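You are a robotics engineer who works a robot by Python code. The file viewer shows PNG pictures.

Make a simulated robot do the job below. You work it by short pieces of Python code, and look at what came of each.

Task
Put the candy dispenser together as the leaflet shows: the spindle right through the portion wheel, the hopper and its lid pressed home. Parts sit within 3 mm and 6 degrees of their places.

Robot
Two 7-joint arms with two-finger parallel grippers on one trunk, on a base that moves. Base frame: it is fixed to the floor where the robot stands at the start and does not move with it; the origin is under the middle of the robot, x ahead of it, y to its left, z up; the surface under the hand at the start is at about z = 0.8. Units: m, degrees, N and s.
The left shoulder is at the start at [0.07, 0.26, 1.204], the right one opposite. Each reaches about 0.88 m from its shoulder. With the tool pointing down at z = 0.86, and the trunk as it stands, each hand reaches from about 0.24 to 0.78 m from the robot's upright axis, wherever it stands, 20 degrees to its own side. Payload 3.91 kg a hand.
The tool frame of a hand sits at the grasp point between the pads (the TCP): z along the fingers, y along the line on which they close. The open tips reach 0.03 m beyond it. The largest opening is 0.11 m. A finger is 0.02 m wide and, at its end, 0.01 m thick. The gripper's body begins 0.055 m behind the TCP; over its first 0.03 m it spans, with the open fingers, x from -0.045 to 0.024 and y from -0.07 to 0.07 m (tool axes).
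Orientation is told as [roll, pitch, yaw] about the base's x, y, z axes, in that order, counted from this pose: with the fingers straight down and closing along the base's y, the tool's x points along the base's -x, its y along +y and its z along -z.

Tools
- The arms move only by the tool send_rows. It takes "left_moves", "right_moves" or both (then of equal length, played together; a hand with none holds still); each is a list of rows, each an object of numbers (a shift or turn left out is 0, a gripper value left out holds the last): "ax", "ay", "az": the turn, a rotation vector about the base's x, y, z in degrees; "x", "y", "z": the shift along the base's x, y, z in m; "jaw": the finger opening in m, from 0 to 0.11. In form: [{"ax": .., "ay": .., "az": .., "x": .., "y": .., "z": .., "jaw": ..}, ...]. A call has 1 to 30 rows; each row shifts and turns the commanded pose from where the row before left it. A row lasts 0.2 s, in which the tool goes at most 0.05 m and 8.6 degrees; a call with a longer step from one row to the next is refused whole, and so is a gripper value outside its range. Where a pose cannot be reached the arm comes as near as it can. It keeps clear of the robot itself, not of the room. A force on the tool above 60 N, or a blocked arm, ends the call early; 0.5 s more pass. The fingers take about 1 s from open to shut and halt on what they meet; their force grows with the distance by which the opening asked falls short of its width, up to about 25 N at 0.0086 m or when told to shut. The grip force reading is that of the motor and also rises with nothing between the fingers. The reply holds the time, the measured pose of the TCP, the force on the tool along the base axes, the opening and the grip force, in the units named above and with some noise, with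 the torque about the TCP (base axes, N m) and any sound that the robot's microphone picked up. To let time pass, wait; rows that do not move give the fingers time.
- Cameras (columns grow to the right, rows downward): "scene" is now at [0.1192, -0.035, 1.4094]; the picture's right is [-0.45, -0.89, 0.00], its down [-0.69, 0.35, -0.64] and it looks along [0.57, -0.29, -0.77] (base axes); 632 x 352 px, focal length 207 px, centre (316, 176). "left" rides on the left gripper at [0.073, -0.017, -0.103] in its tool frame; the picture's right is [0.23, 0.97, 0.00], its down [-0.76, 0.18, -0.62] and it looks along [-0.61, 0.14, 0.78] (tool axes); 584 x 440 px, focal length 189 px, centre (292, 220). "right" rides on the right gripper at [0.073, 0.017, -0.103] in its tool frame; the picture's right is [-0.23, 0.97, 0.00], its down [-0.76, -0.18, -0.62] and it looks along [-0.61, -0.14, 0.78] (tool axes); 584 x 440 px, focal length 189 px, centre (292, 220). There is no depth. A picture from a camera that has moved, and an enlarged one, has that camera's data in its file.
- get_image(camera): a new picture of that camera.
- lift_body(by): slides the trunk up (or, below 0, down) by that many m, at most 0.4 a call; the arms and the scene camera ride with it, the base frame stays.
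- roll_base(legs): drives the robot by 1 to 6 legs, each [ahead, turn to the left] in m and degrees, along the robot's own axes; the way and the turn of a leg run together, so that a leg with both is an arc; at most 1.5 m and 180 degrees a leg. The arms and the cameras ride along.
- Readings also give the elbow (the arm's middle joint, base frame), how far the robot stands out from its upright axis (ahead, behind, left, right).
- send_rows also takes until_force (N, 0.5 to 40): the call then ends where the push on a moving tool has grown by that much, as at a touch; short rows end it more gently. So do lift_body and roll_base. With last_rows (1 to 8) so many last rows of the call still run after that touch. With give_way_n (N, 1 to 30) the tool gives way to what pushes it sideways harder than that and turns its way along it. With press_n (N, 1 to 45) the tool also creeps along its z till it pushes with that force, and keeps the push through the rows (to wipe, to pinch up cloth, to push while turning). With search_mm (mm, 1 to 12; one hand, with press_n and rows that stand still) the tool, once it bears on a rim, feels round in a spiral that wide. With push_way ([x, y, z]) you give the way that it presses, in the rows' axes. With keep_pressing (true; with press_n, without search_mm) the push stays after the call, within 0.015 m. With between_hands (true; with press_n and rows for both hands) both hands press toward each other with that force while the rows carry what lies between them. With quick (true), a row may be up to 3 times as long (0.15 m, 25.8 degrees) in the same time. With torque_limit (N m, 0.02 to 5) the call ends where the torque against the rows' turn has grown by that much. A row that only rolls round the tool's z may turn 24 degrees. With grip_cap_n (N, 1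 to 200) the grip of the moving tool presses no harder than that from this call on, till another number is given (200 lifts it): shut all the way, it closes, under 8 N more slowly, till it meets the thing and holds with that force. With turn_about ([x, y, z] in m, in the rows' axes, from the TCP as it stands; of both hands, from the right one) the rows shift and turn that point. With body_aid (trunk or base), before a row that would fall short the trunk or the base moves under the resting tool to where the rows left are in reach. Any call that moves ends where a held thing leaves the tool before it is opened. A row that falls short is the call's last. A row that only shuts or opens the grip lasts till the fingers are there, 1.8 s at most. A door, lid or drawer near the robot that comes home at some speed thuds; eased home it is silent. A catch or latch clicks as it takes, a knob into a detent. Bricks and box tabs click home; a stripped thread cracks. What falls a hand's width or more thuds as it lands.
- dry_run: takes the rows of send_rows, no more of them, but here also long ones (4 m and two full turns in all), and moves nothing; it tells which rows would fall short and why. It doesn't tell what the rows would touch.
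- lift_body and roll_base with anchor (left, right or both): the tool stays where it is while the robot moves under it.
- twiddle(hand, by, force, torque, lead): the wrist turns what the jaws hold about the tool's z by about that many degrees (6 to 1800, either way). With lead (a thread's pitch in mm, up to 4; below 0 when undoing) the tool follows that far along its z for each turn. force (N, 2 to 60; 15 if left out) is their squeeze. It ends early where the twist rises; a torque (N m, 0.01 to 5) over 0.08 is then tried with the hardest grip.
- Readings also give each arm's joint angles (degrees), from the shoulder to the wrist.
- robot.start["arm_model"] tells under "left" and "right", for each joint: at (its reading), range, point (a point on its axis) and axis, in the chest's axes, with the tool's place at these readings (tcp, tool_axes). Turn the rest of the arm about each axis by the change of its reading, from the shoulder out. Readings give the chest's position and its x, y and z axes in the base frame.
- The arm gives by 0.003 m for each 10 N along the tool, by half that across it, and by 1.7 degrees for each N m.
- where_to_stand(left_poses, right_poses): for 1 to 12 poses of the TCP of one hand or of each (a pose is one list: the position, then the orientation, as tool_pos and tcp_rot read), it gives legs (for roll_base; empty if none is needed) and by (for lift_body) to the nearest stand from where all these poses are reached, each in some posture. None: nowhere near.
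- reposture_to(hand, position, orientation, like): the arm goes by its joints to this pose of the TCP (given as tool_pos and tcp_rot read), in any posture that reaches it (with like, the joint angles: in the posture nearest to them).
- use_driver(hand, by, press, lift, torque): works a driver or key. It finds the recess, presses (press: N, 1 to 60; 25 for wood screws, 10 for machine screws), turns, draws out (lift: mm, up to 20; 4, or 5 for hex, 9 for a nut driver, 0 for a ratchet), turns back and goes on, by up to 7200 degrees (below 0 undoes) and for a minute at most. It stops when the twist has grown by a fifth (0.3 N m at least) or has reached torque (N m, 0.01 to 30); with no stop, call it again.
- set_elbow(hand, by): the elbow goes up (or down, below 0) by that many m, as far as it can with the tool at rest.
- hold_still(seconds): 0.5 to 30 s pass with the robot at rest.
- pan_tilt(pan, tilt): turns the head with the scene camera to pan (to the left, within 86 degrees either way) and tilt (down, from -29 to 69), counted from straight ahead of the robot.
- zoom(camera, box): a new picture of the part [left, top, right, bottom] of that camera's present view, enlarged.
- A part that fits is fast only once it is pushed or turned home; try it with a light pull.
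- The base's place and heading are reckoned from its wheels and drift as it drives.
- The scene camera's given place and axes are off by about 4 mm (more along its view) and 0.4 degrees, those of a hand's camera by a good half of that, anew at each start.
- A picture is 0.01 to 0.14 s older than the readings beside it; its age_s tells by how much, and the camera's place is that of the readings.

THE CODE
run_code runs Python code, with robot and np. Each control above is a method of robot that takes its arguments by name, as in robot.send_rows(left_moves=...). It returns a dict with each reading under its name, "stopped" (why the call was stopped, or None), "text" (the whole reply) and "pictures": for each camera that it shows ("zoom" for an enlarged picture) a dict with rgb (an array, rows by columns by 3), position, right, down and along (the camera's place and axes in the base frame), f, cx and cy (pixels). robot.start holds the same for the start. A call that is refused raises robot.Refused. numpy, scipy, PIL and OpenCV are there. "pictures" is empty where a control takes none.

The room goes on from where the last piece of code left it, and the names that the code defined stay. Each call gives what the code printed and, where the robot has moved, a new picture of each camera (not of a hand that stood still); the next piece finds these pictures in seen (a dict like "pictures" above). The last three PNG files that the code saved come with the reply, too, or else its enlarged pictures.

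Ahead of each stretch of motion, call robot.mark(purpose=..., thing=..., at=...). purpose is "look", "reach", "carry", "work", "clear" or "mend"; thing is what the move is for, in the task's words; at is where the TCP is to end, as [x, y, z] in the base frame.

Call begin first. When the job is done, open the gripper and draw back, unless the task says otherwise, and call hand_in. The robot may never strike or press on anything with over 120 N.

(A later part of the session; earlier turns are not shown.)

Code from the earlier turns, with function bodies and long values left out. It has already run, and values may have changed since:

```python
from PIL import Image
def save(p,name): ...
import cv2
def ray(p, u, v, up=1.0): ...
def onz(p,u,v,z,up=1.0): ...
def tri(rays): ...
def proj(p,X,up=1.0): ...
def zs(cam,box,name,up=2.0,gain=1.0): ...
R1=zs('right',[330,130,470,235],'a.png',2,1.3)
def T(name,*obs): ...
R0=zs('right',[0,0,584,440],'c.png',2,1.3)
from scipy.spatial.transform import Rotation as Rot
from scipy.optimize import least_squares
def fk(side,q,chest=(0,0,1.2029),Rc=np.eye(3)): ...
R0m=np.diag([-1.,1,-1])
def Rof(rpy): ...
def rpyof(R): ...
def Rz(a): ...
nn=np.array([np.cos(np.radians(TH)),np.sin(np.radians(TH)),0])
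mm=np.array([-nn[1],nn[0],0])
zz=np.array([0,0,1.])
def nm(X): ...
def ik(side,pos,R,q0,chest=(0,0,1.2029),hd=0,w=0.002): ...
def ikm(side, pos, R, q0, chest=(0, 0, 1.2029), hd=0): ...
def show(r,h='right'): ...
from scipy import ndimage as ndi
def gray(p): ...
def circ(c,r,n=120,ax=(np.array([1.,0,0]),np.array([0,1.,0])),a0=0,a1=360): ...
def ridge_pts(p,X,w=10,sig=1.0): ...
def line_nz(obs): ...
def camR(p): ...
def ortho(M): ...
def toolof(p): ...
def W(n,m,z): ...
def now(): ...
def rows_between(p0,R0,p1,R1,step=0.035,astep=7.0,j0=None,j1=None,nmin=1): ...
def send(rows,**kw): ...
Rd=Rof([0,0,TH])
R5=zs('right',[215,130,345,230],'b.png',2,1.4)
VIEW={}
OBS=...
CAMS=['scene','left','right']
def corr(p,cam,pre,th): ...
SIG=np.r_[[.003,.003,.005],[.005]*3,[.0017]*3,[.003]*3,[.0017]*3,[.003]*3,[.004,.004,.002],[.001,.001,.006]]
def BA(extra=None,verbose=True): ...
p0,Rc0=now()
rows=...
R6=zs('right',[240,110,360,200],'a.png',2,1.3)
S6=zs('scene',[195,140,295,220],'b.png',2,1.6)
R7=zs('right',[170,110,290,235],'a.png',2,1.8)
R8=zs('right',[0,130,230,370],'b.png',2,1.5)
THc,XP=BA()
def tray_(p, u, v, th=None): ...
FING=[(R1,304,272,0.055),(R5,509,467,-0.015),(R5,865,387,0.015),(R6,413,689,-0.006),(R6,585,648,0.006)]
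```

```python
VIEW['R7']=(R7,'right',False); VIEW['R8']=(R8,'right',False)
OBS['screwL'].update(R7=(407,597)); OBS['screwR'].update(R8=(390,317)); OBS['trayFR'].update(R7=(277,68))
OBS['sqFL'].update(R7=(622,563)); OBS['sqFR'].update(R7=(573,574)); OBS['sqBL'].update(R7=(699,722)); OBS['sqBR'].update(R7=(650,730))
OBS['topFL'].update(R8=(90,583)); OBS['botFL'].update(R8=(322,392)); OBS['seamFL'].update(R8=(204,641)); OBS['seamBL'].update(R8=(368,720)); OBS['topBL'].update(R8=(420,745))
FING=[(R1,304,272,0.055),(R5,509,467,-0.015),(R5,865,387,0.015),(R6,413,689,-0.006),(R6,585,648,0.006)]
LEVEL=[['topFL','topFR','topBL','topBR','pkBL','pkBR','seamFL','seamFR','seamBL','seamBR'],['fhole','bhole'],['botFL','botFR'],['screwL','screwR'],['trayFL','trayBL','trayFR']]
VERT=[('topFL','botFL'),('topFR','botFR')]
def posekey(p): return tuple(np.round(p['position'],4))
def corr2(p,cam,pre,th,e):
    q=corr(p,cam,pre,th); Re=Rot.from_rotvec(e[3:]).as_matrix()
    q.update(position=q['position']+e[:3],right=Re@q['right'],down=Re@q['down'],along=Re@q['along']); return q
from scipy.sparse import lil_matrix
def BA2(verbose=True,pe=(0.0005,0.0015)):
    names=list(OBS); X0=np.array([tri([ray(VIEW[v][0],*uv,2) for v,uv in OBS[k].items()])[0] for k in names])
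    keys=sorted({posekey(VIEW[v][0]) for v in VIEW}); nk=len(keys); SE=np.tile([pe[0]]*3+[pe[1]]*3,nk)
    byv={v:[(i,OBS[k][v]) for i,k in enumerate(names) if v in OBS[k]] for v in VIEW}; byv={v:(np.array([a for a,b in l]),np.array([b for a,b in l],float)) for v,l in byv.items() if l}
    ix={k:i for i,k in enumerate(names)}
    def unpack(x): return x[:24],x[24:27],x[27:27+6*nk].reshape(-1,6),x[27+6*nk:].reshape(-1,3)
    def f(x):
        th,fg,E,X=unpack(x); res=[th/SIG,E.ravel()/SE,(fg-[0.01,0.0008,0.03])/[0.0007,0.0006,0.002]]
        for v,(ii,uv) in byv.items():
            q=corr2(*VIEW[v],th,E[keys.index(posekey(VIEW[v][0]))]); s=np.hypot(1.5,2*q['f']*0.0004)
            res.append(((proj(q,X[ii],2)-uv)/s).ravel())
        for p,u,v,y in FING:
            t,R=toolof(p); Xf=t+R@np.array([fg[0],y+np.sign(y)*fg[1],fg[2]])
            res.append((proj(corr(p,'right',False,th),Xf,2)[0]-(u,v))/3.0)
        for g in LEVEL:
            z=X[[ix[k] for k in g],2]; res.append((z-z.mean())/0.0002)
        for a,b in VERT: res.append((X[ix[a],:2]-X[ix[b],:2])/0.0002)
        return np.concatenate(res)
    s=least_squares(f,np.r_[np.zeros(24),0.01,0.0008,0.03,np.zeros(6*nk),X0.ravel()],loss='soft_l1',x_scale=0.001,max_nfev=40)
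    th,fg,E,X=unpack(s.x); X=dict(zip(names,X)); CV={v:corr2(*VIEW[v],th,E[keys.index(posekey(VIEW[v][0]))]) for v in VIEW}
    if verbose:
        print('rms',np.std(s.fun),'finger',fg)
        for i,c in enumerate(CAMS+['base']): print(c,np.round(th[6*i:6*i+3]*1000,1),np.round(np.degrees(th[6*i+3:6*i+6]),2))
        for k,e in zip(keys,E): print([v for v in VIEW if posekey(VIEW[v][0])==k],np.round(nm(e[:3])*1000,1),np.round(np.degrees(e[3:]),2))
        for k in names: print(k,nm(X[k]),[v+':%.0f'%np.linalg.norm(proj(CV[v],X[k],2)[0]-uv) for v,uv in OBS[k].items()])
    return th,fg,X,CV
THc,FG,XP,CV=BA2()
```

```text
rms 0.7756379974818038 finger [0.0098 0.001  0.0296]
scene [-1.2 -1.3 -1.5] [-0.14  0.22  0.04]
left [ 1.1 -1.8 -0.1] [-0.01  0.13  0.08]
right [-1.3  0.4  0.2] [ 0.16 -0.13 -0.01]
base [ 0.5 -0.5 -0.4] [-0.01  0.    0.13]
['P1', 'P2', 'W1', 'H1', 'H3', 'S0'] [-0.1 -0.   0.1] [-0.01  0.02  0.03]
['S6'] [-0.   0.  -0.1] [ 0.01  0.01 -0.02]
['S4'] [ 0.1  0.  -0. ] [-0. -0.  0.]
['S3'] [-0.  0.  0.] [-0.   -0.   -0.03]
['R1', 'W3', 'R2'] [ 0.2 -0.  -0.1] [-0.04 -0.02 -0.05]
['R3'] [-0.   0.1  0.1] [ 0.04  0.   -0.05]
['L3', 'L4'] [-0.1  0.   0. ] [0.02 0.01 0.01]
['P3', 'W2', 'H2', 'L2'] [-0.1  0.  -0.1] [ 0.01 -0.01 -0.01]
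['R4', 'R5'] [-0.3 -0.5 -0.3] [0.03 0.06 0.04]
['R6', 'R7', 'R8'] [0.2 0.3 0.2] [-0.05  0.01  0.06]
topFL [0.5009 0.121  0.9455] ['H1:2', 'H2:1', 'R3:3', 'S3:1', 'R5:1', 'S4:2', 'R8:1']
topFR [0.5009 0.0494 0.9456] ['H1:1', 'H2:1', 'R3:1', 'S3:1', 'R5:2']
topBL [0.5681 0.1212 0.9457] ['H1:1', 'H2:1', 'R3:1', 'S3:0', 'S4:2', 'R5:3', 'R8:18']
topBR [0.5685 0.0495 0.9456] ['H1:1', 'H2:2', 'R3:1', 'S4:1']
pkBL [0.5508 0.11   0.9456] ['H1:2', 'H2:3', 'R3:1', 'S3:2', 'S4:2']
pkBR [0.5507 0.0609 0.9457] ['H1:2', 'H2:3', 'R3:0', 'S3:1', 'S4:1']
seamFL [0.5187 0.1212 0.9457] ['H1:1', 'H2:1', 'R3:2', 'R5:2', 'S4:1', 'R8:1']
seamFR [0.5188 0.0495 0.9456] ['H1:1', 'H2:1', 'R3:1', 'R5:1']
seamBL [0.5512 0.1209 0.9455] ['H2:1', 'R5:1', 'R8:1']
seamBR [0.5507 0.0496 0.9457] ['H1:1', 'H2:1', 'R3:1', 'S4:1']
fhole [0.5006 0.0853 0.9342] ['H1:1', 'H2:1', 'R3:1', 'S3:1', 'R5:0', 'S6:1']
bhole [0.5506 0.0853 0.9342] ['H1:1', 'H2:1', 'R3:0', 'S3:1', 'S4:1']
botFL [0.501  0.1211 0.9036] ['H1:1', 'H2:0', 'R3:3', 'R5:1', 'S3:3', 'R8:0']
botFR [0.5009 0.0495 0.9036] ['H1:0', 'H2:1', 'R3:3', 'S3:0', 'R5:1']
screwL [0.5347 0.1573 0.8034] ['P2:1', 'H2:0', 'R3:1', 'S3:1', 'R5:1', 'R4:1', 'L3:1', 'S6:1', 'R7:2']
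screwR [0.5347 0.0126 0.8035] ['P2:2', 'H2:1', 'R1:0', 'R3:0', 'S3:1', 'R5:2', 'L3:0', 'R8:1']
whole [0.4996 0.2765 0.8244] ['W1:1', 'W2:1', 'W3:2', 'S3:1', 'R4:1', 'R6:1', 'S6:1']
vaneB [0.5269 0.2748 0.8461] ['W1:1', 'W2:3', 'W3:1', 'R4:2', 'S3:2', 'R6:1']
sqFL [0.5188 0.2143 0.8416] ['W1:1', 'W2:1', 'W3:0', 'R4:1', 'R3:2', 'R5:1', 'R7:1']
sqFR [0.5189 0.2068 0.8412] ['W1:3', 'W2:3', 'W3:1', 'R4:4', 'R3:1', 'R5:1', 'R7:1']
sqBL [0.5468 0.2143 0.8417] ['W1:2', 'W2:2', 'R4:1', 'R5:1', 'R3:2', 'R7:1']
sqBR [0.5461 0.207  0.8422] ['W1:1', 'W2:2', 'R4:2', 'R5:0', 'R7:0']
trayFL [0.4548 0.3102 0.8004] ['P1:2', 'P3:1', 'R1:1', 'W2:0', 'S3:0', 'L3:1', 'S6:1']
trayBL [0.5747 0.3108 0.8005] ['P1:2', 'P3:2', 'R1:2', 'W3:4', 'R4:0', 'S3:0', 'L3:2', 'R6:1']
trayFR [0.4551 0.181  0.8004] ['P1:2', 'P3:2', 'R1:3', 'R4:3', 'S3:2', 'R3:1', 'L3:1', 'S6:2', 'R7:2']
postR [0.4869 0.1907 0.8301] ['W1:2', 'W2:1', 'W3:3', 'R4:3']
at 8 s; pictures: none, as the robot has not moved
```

```python
def overlay(p,curves,name,up=2,gain=1.4,src=None):
    a=np.clip(np.asarray((src or p)['rgb']).astype(float)*gain,0,255).astype('uint8')
    im=np.array(Image.fromarray(a).resize((a.shape[1]*up,a.shape[0]*up),Image.LANCZOS))
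    for X in curves:
        col=(0,255,0)
        if isinstance(X,tuple): X,col=X
        uv=proj(p,X,up)
        for q in uv:
            if np.all(np.abs(q)<1e4): cv2.circle(im,(int(round(q[0]*8)),int(round(q[1]*8))),8,col,-1,cv2.LINE_AA,3)
    Image.fromarray(im).save(name)
def seg(a,b,n=15): return np.linspace(np.array(a,float),np.array(b,float),n)
def edge_snap(p,X,w=5,sig=0.8,thr=2.0):
    img=ndi.gaussian_filter(np.asarray(p['rgb']).astype(float),(sig,sig,0)); uv=proj(p,X); t=np.gradient(uv,axis=0); t/=np.linalg.norm(t,axis=1)[:,None]+1e-12; nr=np.stack([t[:,1],-t[:,0]],1)
    s=np.arange(-w,w+.01,0.2); out=[]
    for i,(a,b) in enumerate(zip(uv,nr)):
        pts=a+s[:,None]*b
        if pts.min()<1 or pts[:,0].max()>img.shape[1]-2 or pts[:,1].max()>img.shape[0]-2: continue
        v=np.stack([ndi.map_coordinates(img[...,c],[pts[:,1],pts[:,0]],order=1) for c in range(3)],1)
        g=np.linalg.norm(ndi.gaussian_filter1d(v,2.5,axis=0,order=1),axis=1)*5
        j=np.argmax(g*np.exp(-0.5*(s/w)**2))
        if g[j]>thr and 0<j<len(s)-1: out.append((i,pts[j],b))
    return out
def fit_edges(model,x0,sig0,ws=(6,4,2.5),thr=2.0):
    # model(x) -> list of (picture, Nx3 points)
    x=np.array(x0,float); x0=x.copy(); sig0=np.array(sig0,float)
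    for w in ws:
        M=model(x); ob=[edge_snap(p,X,w,thr=thr) for p,X in M]
        ob=[(np.array([o[0] for o in l],int),np.array([o[1] for o in l]).reshape(-1,2),np.array([o[2] for o in l]).reshape(-1,2)) for l in ob]
        def f(x):
            res=[(x-x0)/sig0]
            for (p,X),(ii,pt,nr) in zip(model(x),ob):
                if len(ii): res.append(np.sum((proj(p,X[ii])-pt)*nr,1)/0.7)
            return np.concatenate(res)
        s=least_squares(f,x,loss='cauchy',x_scale=sig0); x=s.x
    print('n',len(s.fun),'median px',np.median(np.abs(s.fun[len(x):]))*0.7)
    return x
TB=np.array([nn,mm,zz]).T
def frame(n,m,z,roll=0,pitch=0,yaw=0):
    return W(n,m,z),TB@Rot.from_euler('xyz',[roll,pitch,yaw],degrees=True).as_matrix()
def arc(xa,r,a0,a1,n=30):
    # circle about local x; angle from +z toward +y(m)
    a=np.radians(np.linspace(a0,a1,n)); return np.stack([np.full(n,xa),r*np.sin(a),r*np.cos(a)],1)
def wheel_curves(x,front=(-180,180),back=(-60,60)):
    n,m,z,roll,pitch,yaw,Rw,Wd,tf,tv,rv=x
    c,R=frame(n,m,z,0,pitch,yaw); c2,R2=frame(n,m,z,roll,pitch,yaw); h=Wd/2
    L=[arc(-h,Rw,*front,60),arc(-h+tf,Rw,-60,60),arc(h,Rw,*back),arc(h-tf,Rw,*back)]
    V=[seg((-h+tf+.002,s*tv/2,rv),(h-tf-.001,s*tv/2,rv)) for s in (-1,1)]+[seg((-h+tf+.005,s*rv,tv/2),(h-tf-.003,s*rv,tv/2)) for s in (-1,1)]
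    return [c+X@R.T for X in L]+[c2+X@R2.T for X in V]
xw0=[0.5143,0.2763,0.8244,4,0,0,0.023,0.029,0.002,0.002,0.0222]
def mw(x):
    out=[]
    for v in ('R4','W3','W2','W1'): out+=[(CV[v],X) for X in wheel_curves(x)]
    C=wheel_curves(x,back=(-12,4)); out+=[(CV['R6'],X) for X in C]
    return out
xw=fit_edges(mw,xw0,[.002,.002,.002,4,1,2,.002,.002,.0005,.0005,.001]); print(xw)
overlay(CV['R4'],wheel_curves(xw),'a.png'); overlay(CV['R6'],wheel_curves(xw),'b.png')
```

```text
n 1046 median px 0.2660638967116794
[0.5147 0.2764 0.8241 4.0685 0.0351 0.1154 0.0221 0.0302 0.0025 0.0025
 0.0216]
at 8 s; pictures: a.png, b.png
```

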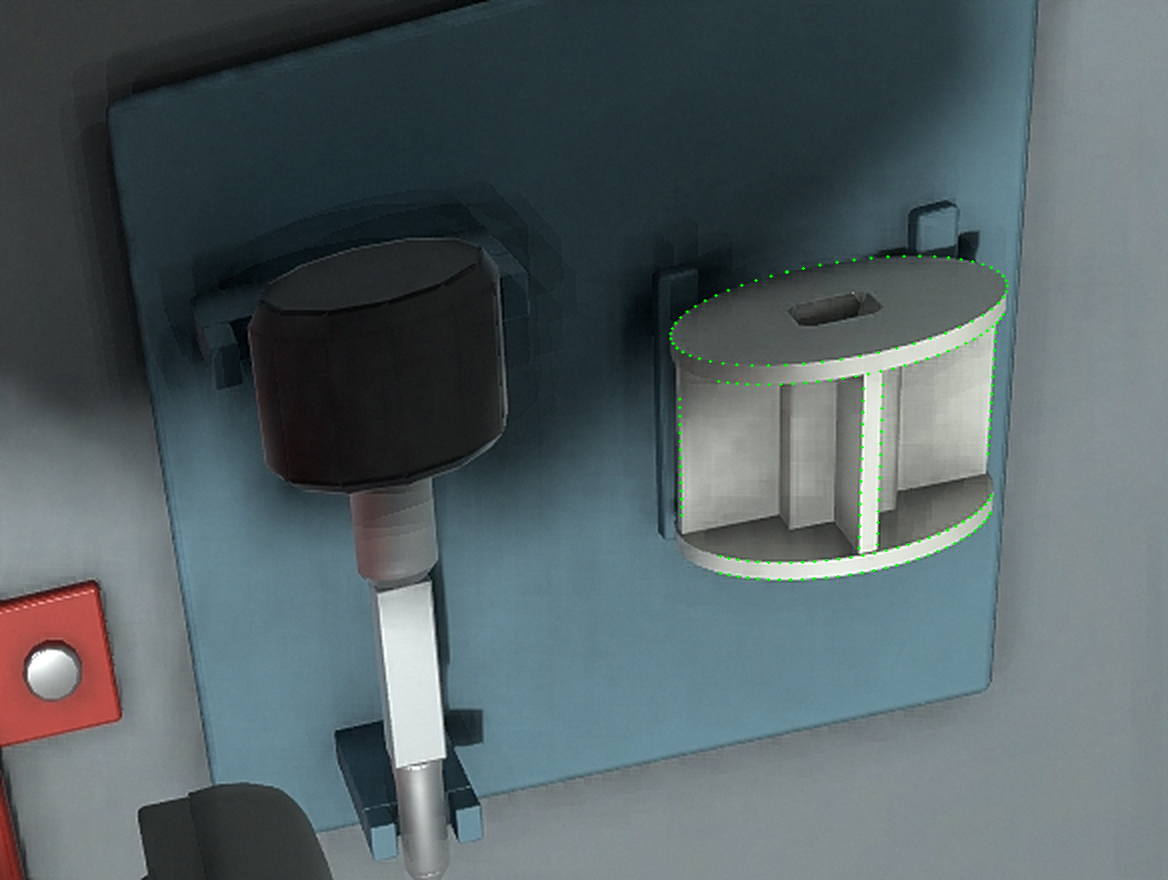

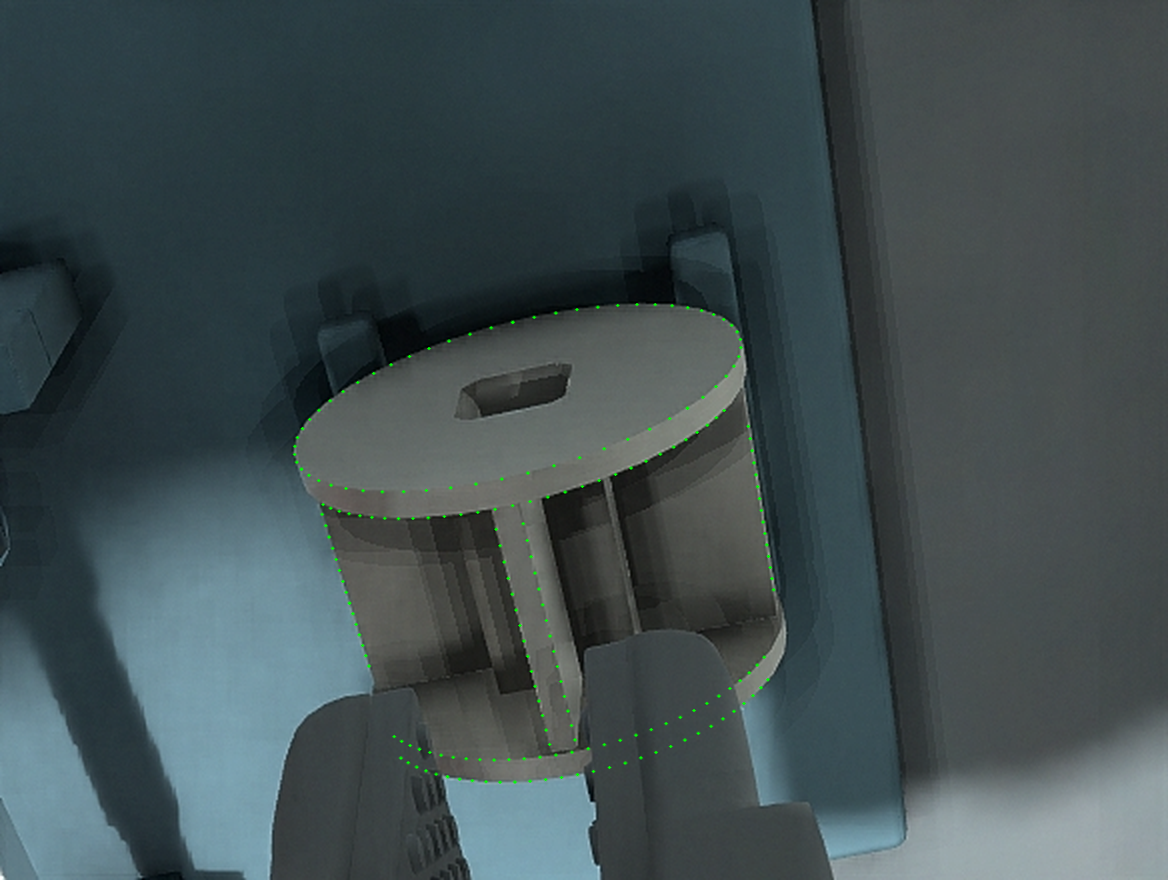

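```python
def Rtool(roll=0,pitch=0,yaw=0):
    # tool orientation: turns about the table's n, m, z from straight down
    return TB@Rot.from_euler('xyz',[roll,pitch,yaw],degrees=True).as_matrix()@R0m
p0,Rc0=now(); p0=p0+W(0.0002,0.0003,0.0002)
cw,Rw_=frame(*xw[:3],xw[3]); pg=cw+Rw_@np.array([0,0,0.0405]); print(nm(pg))
r=send(rows_between(p0,Rc0,pg,Rtool(roll=xw[3]),step=0.013),until_force=6)
R9=zs('right',[240,125,360,215],'a.png',2,1.6)
```

```text
[0.5147 0.2735 0.8645]
t 10.0 stopped None
right pos [0.5602 0.1635 0.8657] nm [0.5154 0.2737 0.8657] rot [3.8, -0.1, -11.7] F [-0.4, -0.1, 0.2] T [0.02, -0.01, 0.0] w 0.0121 g 0.1
  q [97.1, -6.9, -125.1, 68.1, -54.4, 18.3, -162.6] elbow nm [0.4817 0.0386 1.2334] chest [-0.0008, -0.0005, 1.2049] [0.0012, -0.002, 16.3]
  > right joints allow a turn about the tool's z of: [350.0, -20.0]
  cam-derived nm [0.5133 0.2735 0.8645] rpy [  3.8371   0.1543 -11.7643]
at 10 s; pictures: scene, right, a.png
```

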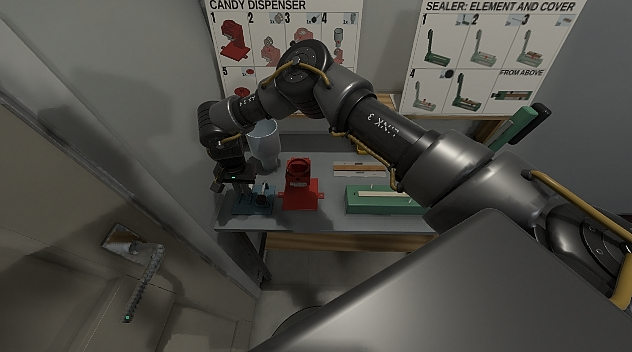

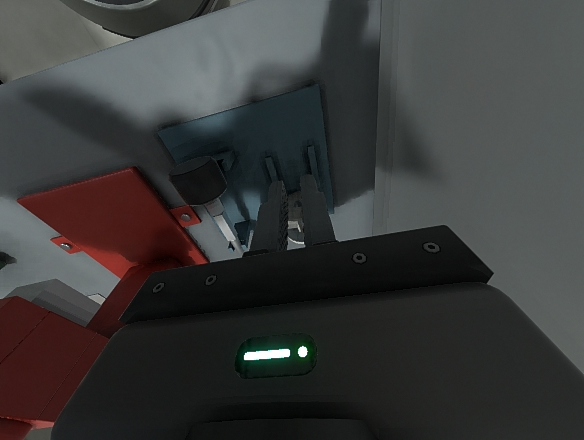

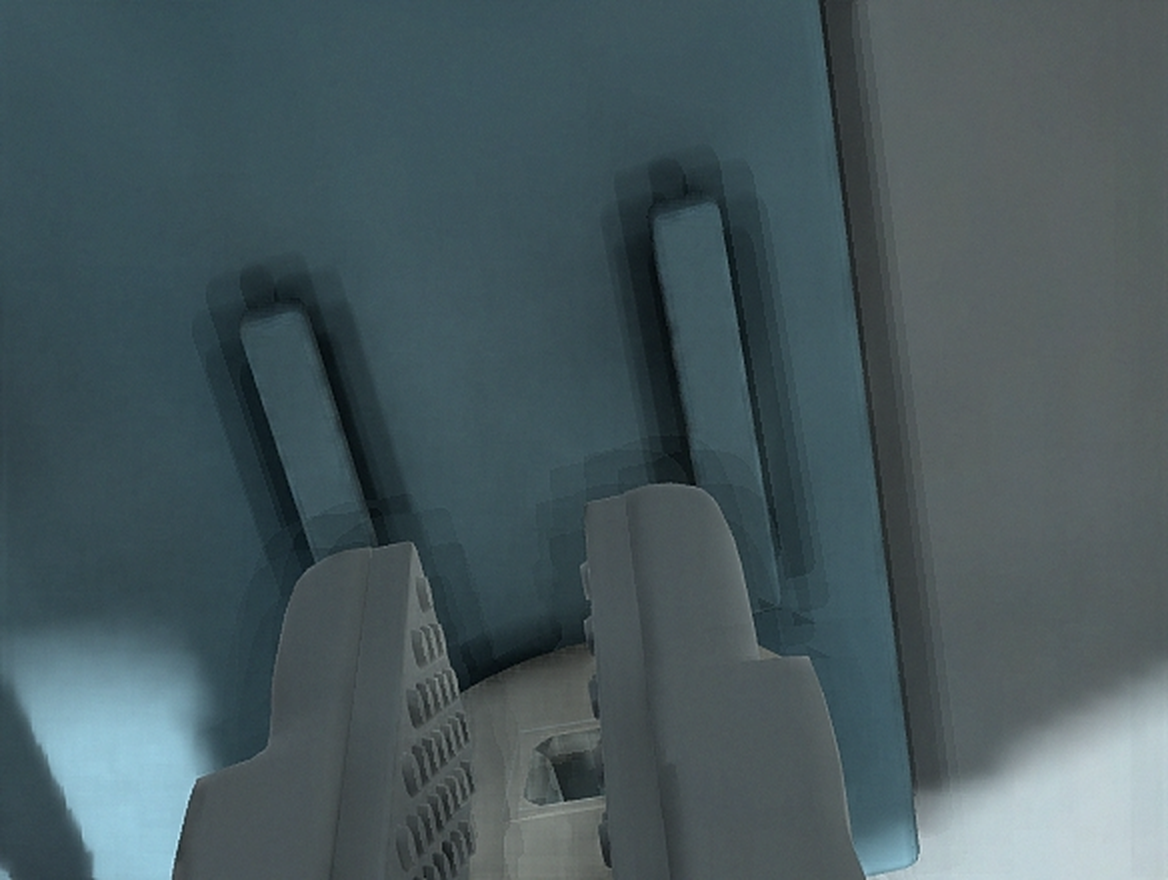

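```python
S7=zs('scene',[215,160,295,220],'a.png',2,2.2)
L7=zs('left',[260,85,350,175],'b.png',2,1.6)
R10=zs('right',[235,170,355,260],'c.png',2,1.8)
```

```text
at 10 s; pictures: a.png, b.png, c.png
```

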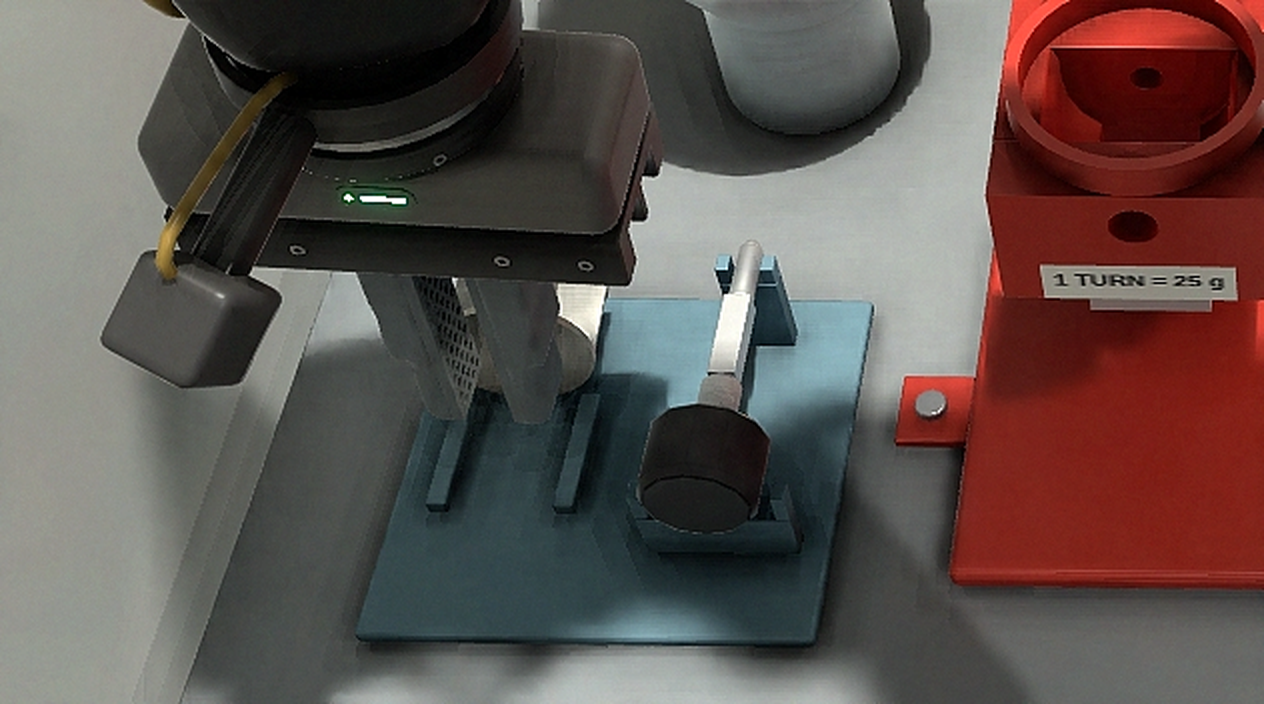

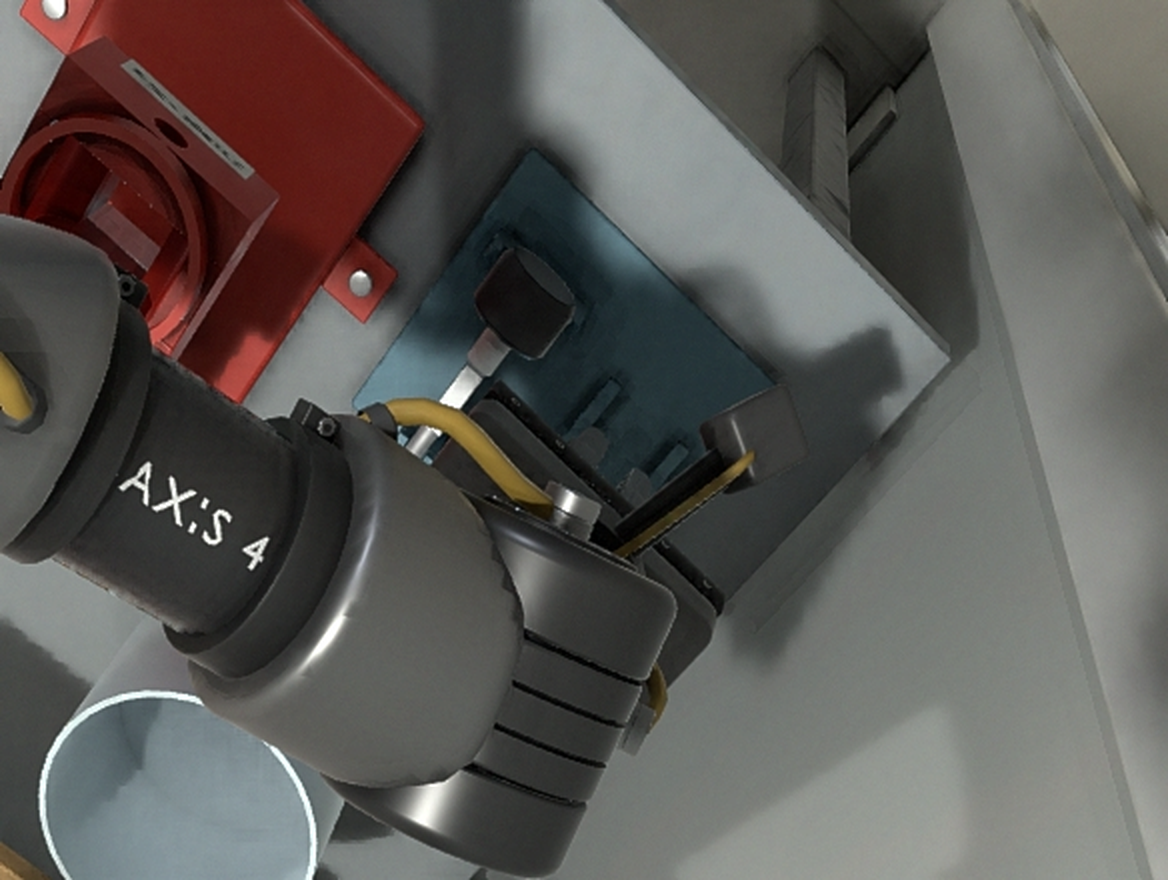

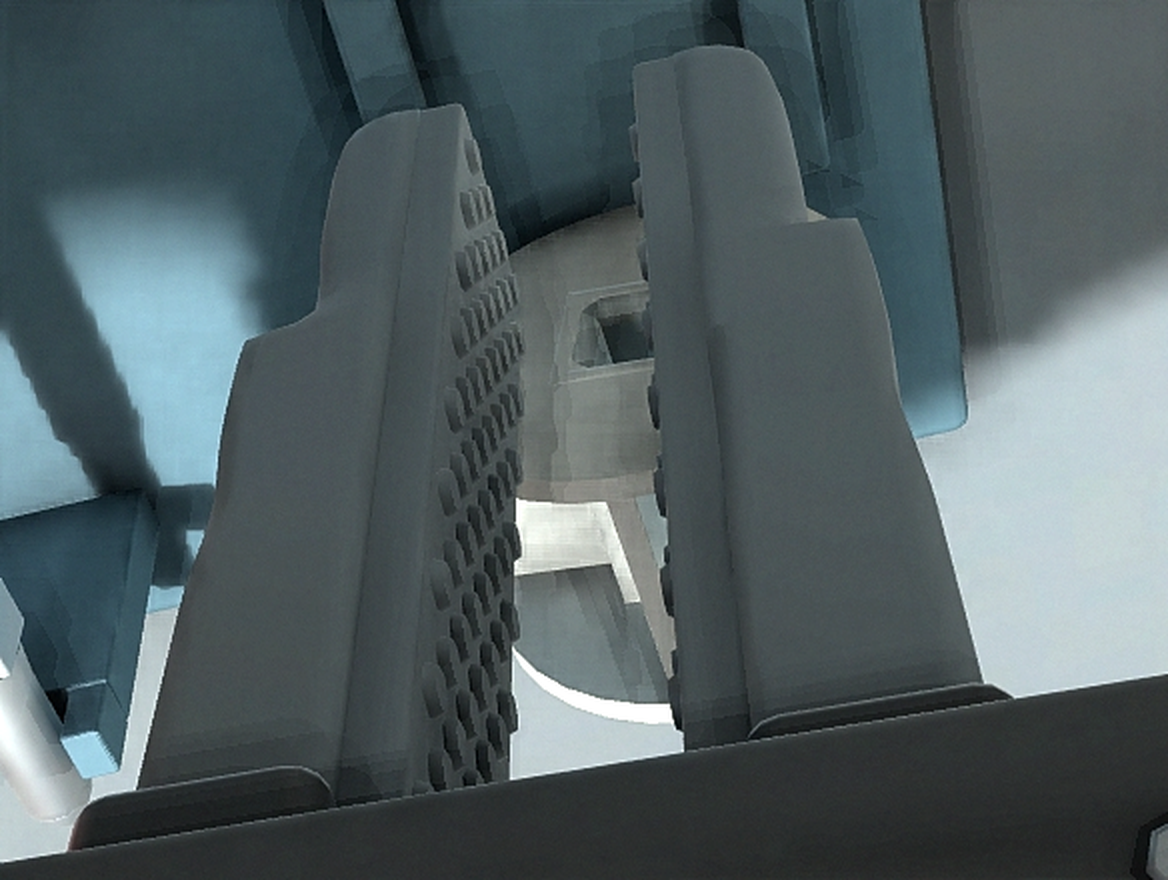

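```python
def C(p,cam='right'): return corr(p,cam,False,THc)
q=C(R10); 
def onplane(p,u,v,n0,axis=None,up=2):
    axis=nn if axis is None else axis
    o,d=ray(p,u,v,up); return o+d*(n0-o@axis)/(d@axis)
print('hole',[nm(onz(q,u,v,0.8225,2)) for u,v in [(622,327)]])
# finger outline in tool frame
for p,pts,y in ((R1,[(304,272),(304,455),(420,630),(555,850)],0.056),(R5,[(509,467),(566,650),(560,740),(545,870)],-0.016),(R10,[(461,104),(519,285),(522,400),(515,560),(510,770),(445,300),(415,790)],-0.007)):
    for u,v in pts:
        o,d=tray_(p,u,v,THc); print((u,v),o+d*(y-o[1])/d[1])
t,R=toolof(R10)
box=[seg((sx*.01,sy*.007,0.03),(sx*.01,sy*.007,-0.04),30) for sx in (-1,1) for sy in (-1,1)]+[seg((-.01,sy*.007,0.03),(.01,sy*.007,0.03)) for sy in (-1,1)]
xw2=xw.copy(); xw2[:4]=[0.559,0.276,0.8225,4]
overlay(q,[(t+X@R.T,(255,0,0)) for X in box]+wheel_curves(xw2),'a.png',gain=1.8)
overlay(C(S7,'scene'),[(t+X@R.T,(255,0,0)) for X in box]+wheel_curves(xw2),'b.png',gain=2.2)
t,R=toolof(R1)
box2=[seg((sx*.01,.056,0.03),(sx*.01,.056,-0.04),30) for sx in (-1,1)]+[seg((-.01,.056,0.03),(.01,.056,0.03))]
overlay(C(R1),[(t+X@R.T,(255,0,0)) for X in box2],'c.png',gain=1.4)
```

```text
hole [array([0.5351, 0.276 , 0.8225])]
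(304, 272) [0.0097 0.056  0.0298]
(304, 455) [-0.0081  0.056   0.0293]
(420, 630) [-0.0077  0.056  -0.0005]
(555, 850) [-0.0086  0.056  -0.0254]
(509, 467) [ 0.0093 -0.016   0.03  ]
(566, 650) [-0.0096 -0.016   0.0285]
(560, 740) [-0.0105 -0.016   0.0154]
(545, 870) [-0.0102 -0.016  -0.0026]
(461, 104) [ 0.0099 -0.007   0.0292]
(519, 285) [-0.009  -0.007   0.0318]
(522, 400) [-0.0111 -0.007   0.0176]
(515, 560) [-0.0103 -0.007  -0.0032]
(510, 770) [-0.0106 -0.007  -0.0234]
(445, 300) [ 0.0096 -0.007   0.0011]
(415, 790) [ 0.0075 -0.007  -0.0411]
at 10 s; pictures: a.png, b.png, c.png
```

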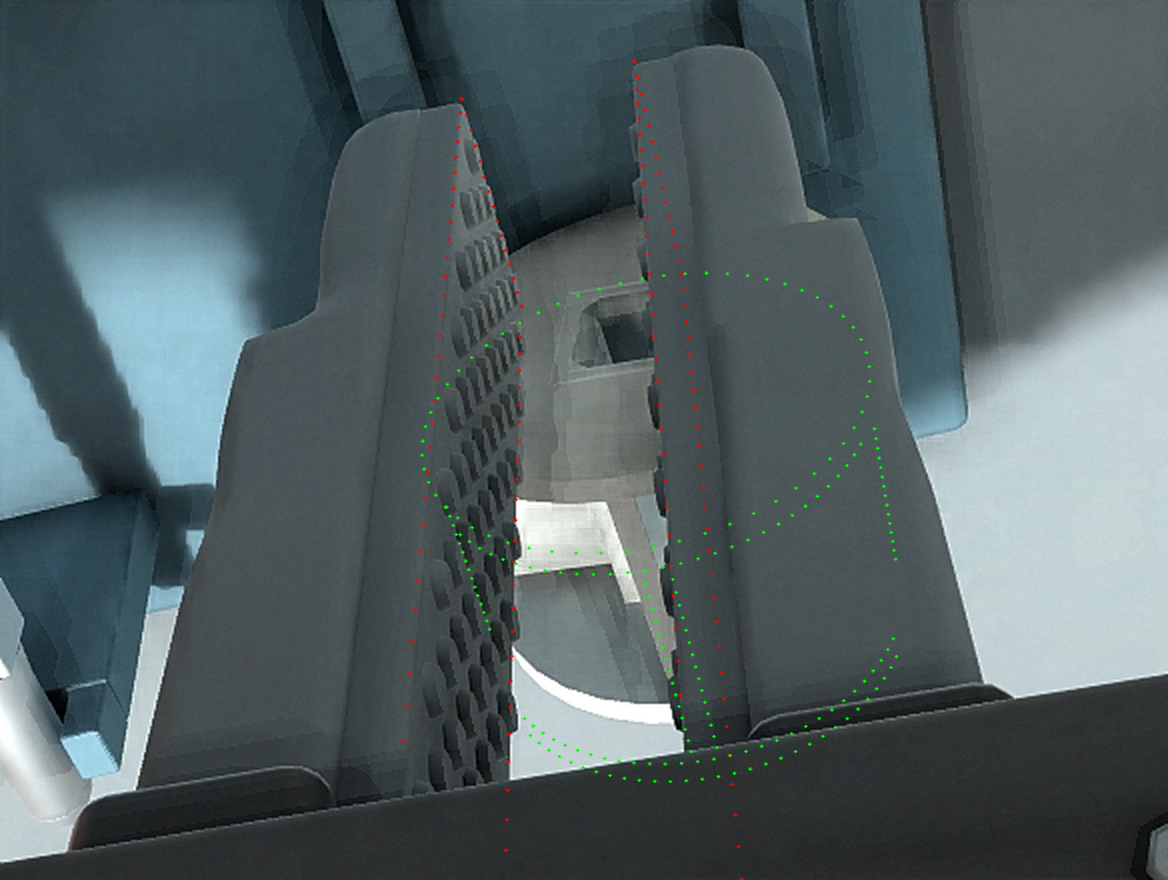

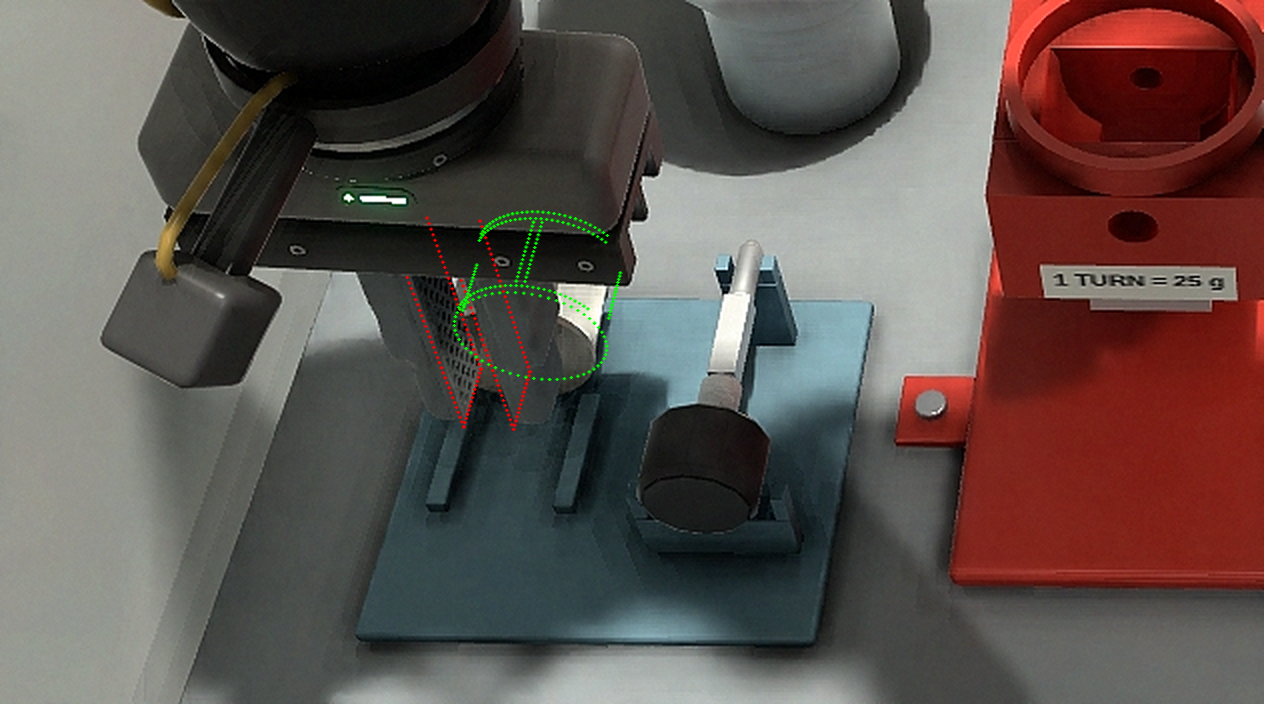

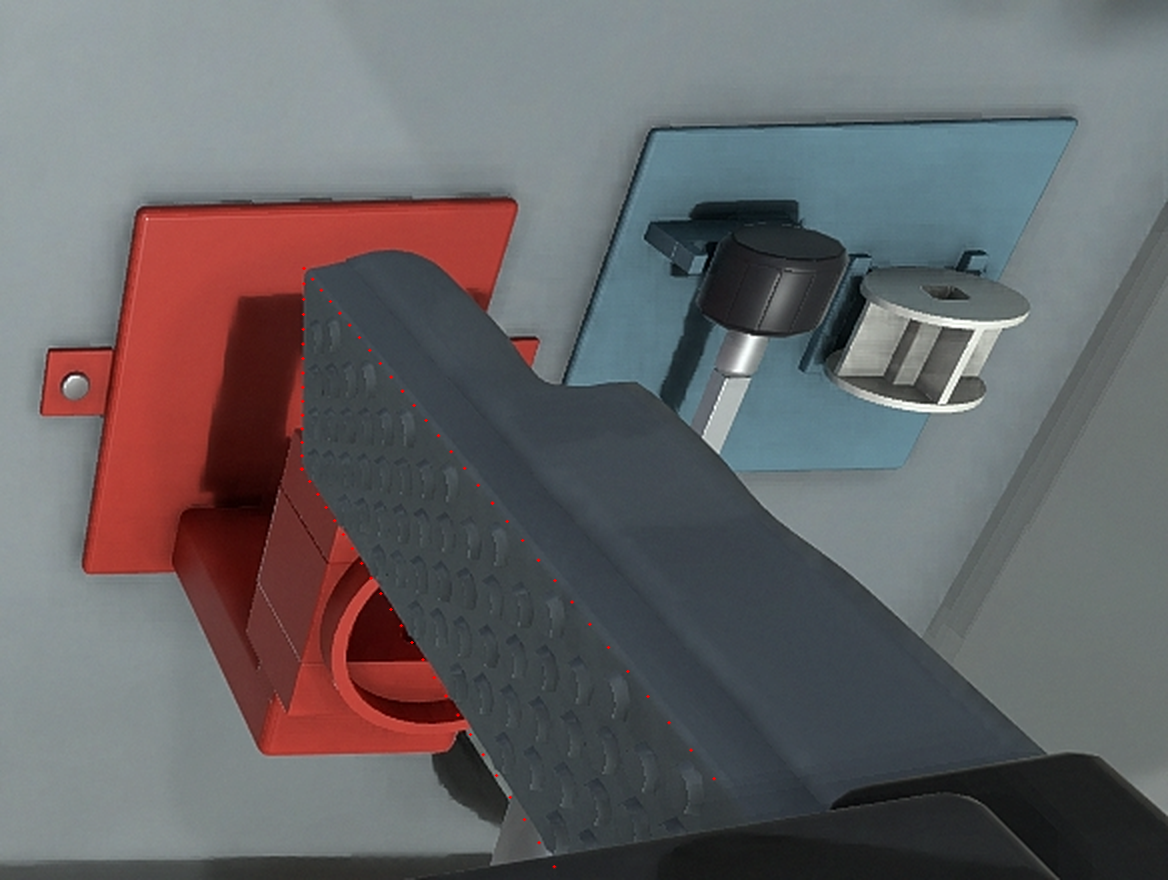

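```python
for (p,u,v) in ((R8,555,522),(R8,437,695),(R0,907,443),(R0,987,547)):
    o,d=tray_(p,u,v,THc); print(o+d*(0.024-o[0])/d[0])
# camera body corners from two scene views (tool frame)
def sray_tool(p,pr,u,v):
    t,R=toolof(pr); o,d=ray(C(p,'scene'),u,v,2); return R.T@(o-t),R.T@d
for nme,a,b in (('c1',(244,360),(101,341)),('c2',(310,393),(182,386)),('c3',(387,322),(281,297)),('c4',(274,290),(145,253))):
    print(nme,tri([sray_tool(S6,R6,*a),sray_tool(S7,R10,*b)]))
xw2=xw.copy(); xw2[:4]=[0.550,0.276,0.8225,0]
overlay(C(R10),wheel_curves(xw2),'a.png',gain=1.8)
overlay(C(S7,'scene'),wheel_curves(xw2),'b.png',gain=2.2)
def path_rows(poses,jaws=None):
    rows=[]
    for i in range(1,len(poses)):
        (pa,Ra),(pb,Rb)=poses[i-1],poses[i]; d=pb-pa; rv=np.degrees(Rot.from_matrix(Rb@Ra.T).as_rotvec())
        row=dict(x=float(d[0]),y=float(d[1]),z=float(d[2]),ax=float(rv[0]),ay=float(rv[1]),az=float(rv[2]))
        if jaws is not None and jaws[i] is not None: row['jaw']=float(jaws[i])
        rows.append(row)
    return rows
p0,Rc0=now()
key=[(0.513,0.272,0.888,3,0),(0.513,0.262,0.912,1.5,-8),(0.515,0.243,0.932,0,-16),(0.517,0.222,0.945,0,-24),(0.52,0.205,0.95,0,-32)]
key+=[(0.52,0.205,0.95,0,-32-22*(i+1)) for i in range(9)]
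key+=[(0.526,0.219,0.948,0,-238),(0.532,0.235,0.942,0,-246),(0.539,0.251,0.933,0,-254),(0.545,0.265,0.921,0,-262),(0.55,0.275,0.908,0,-270)]
poses=[(p0,Rc0)]+[(W(n,m,z),Rtool(roll=ro,yaw=ya)) for n,m,z,ro,ya in key]
jaws=[None]*6+list(np.linspace(0.015,0.046,9))+[0.046]*5
rows=path_rows(poses,jaws)
print(robot.dry_run(right_moves=rows)['text'])
```

```text
[ 0.024  -0.0539 -0.0575]
[ 0.024  -0.0536 -0.0758]
[ 0.024   0.0575 -0.0562]
[ 0.024   0.0546 -0.0757]
c1 (array([ 0.0896,  0.0341, -0.1181]), [0.0006171532365603736, 0.0006171532365603471])
c2 (array([ 0.094 ,  0.018 , -0.1092]), [0.00046502071679321594, 0.0004650207167932079])
c3 (array([ 0.0723,  0.0019, -0.114 ]), [0.0004979573604523692, 0.0004979573604524077])
c4 (array([ 0.0752,  0.0255, -0.1311]), [0.0007611410727688669, 0.0007611410727689291])
every row is in reach
at 10 s; pictures: scene, a.png, b.png
```

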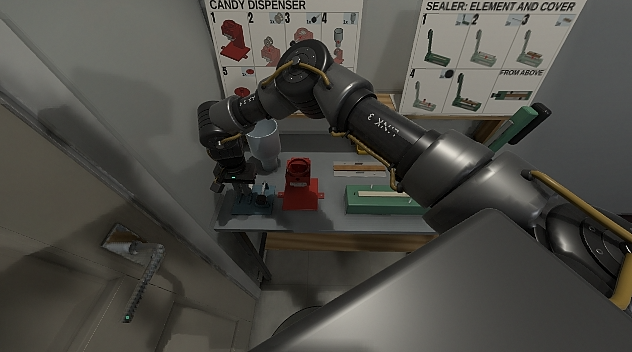

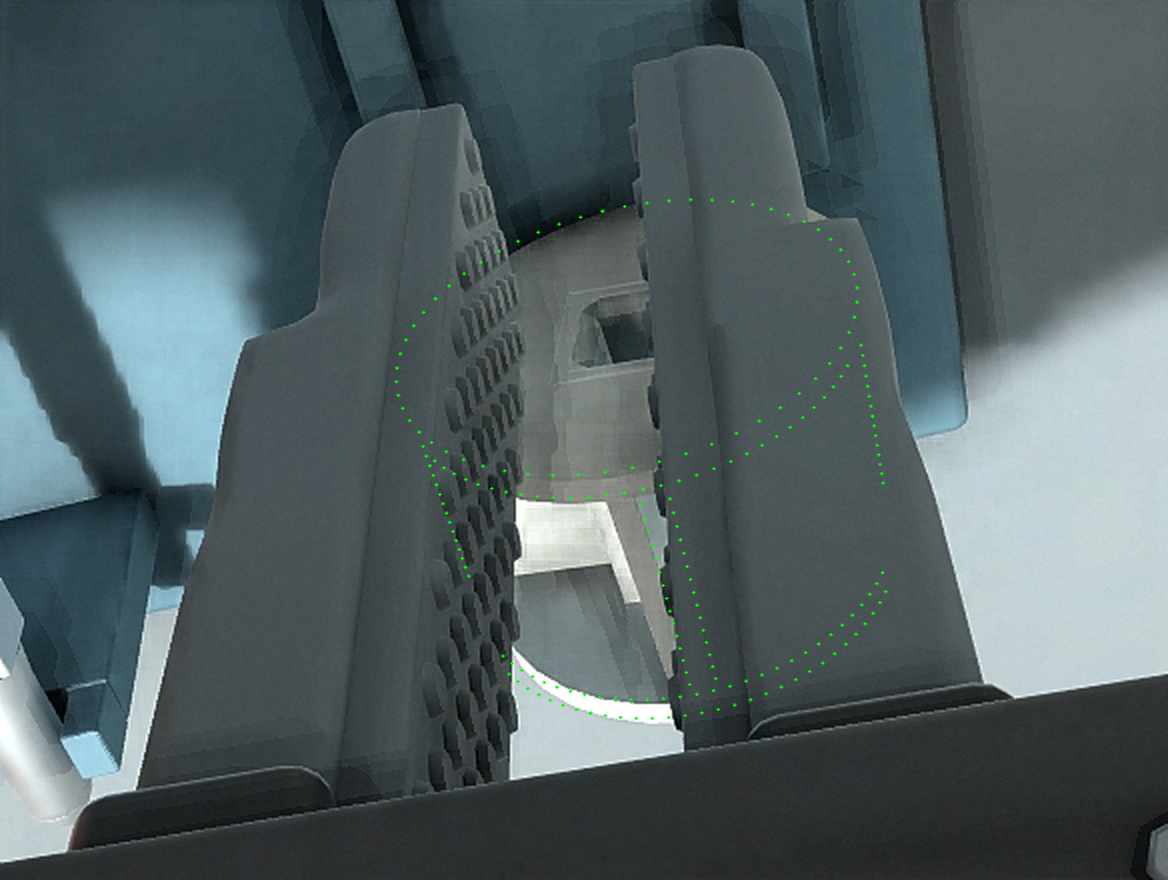

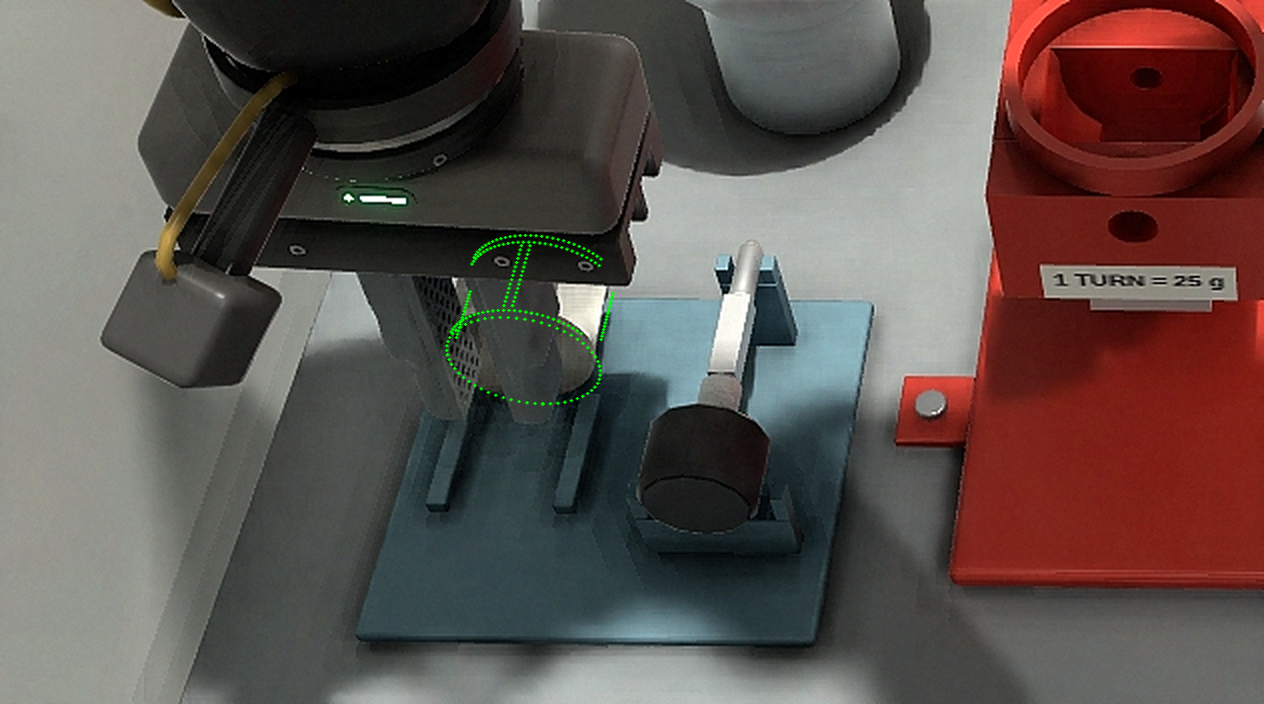

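```python
robot.mark(purpose='mend',thing='portion wheel, slid off its rails: grip it by its faces',at=[float(v) for v in W(0.55,0.276,0.864)])
r=send(rows)
R11=zs('right',[225,110,365,215],'a.png',2,1.5)
S11=zs('scene',[215,160,295,220],'b.png',2,2.0)
```

```text
t 14.5 stopped None
right pos [0.5963 0.1579 0.909 ] nm [0.5519 0.2755 0.909 ] rot [0.3, -0.2, 78.5] F [0.7, -0.3, 0.4] T [0.05, -0.02, -0.01] w 0.046 g 0.0
  q [95.8, -9.5, -117.2, 50.6, -71.0, 22.3, 90.1] elbow nm [0.4682 0.0541 1.2302] chest [0.0005, -0.001, 1.2059] [0.0012, -0.002, 16.3]
  > right joints allow a turn about the tool's z of: [90.0, -280.0]
  cam-derived nm [0.5511 0.2736 0.9087] rpy [ 0.2715 -0.0657 78.4814]
at 15 s; pictures: scene, right, a.png, b.png
```

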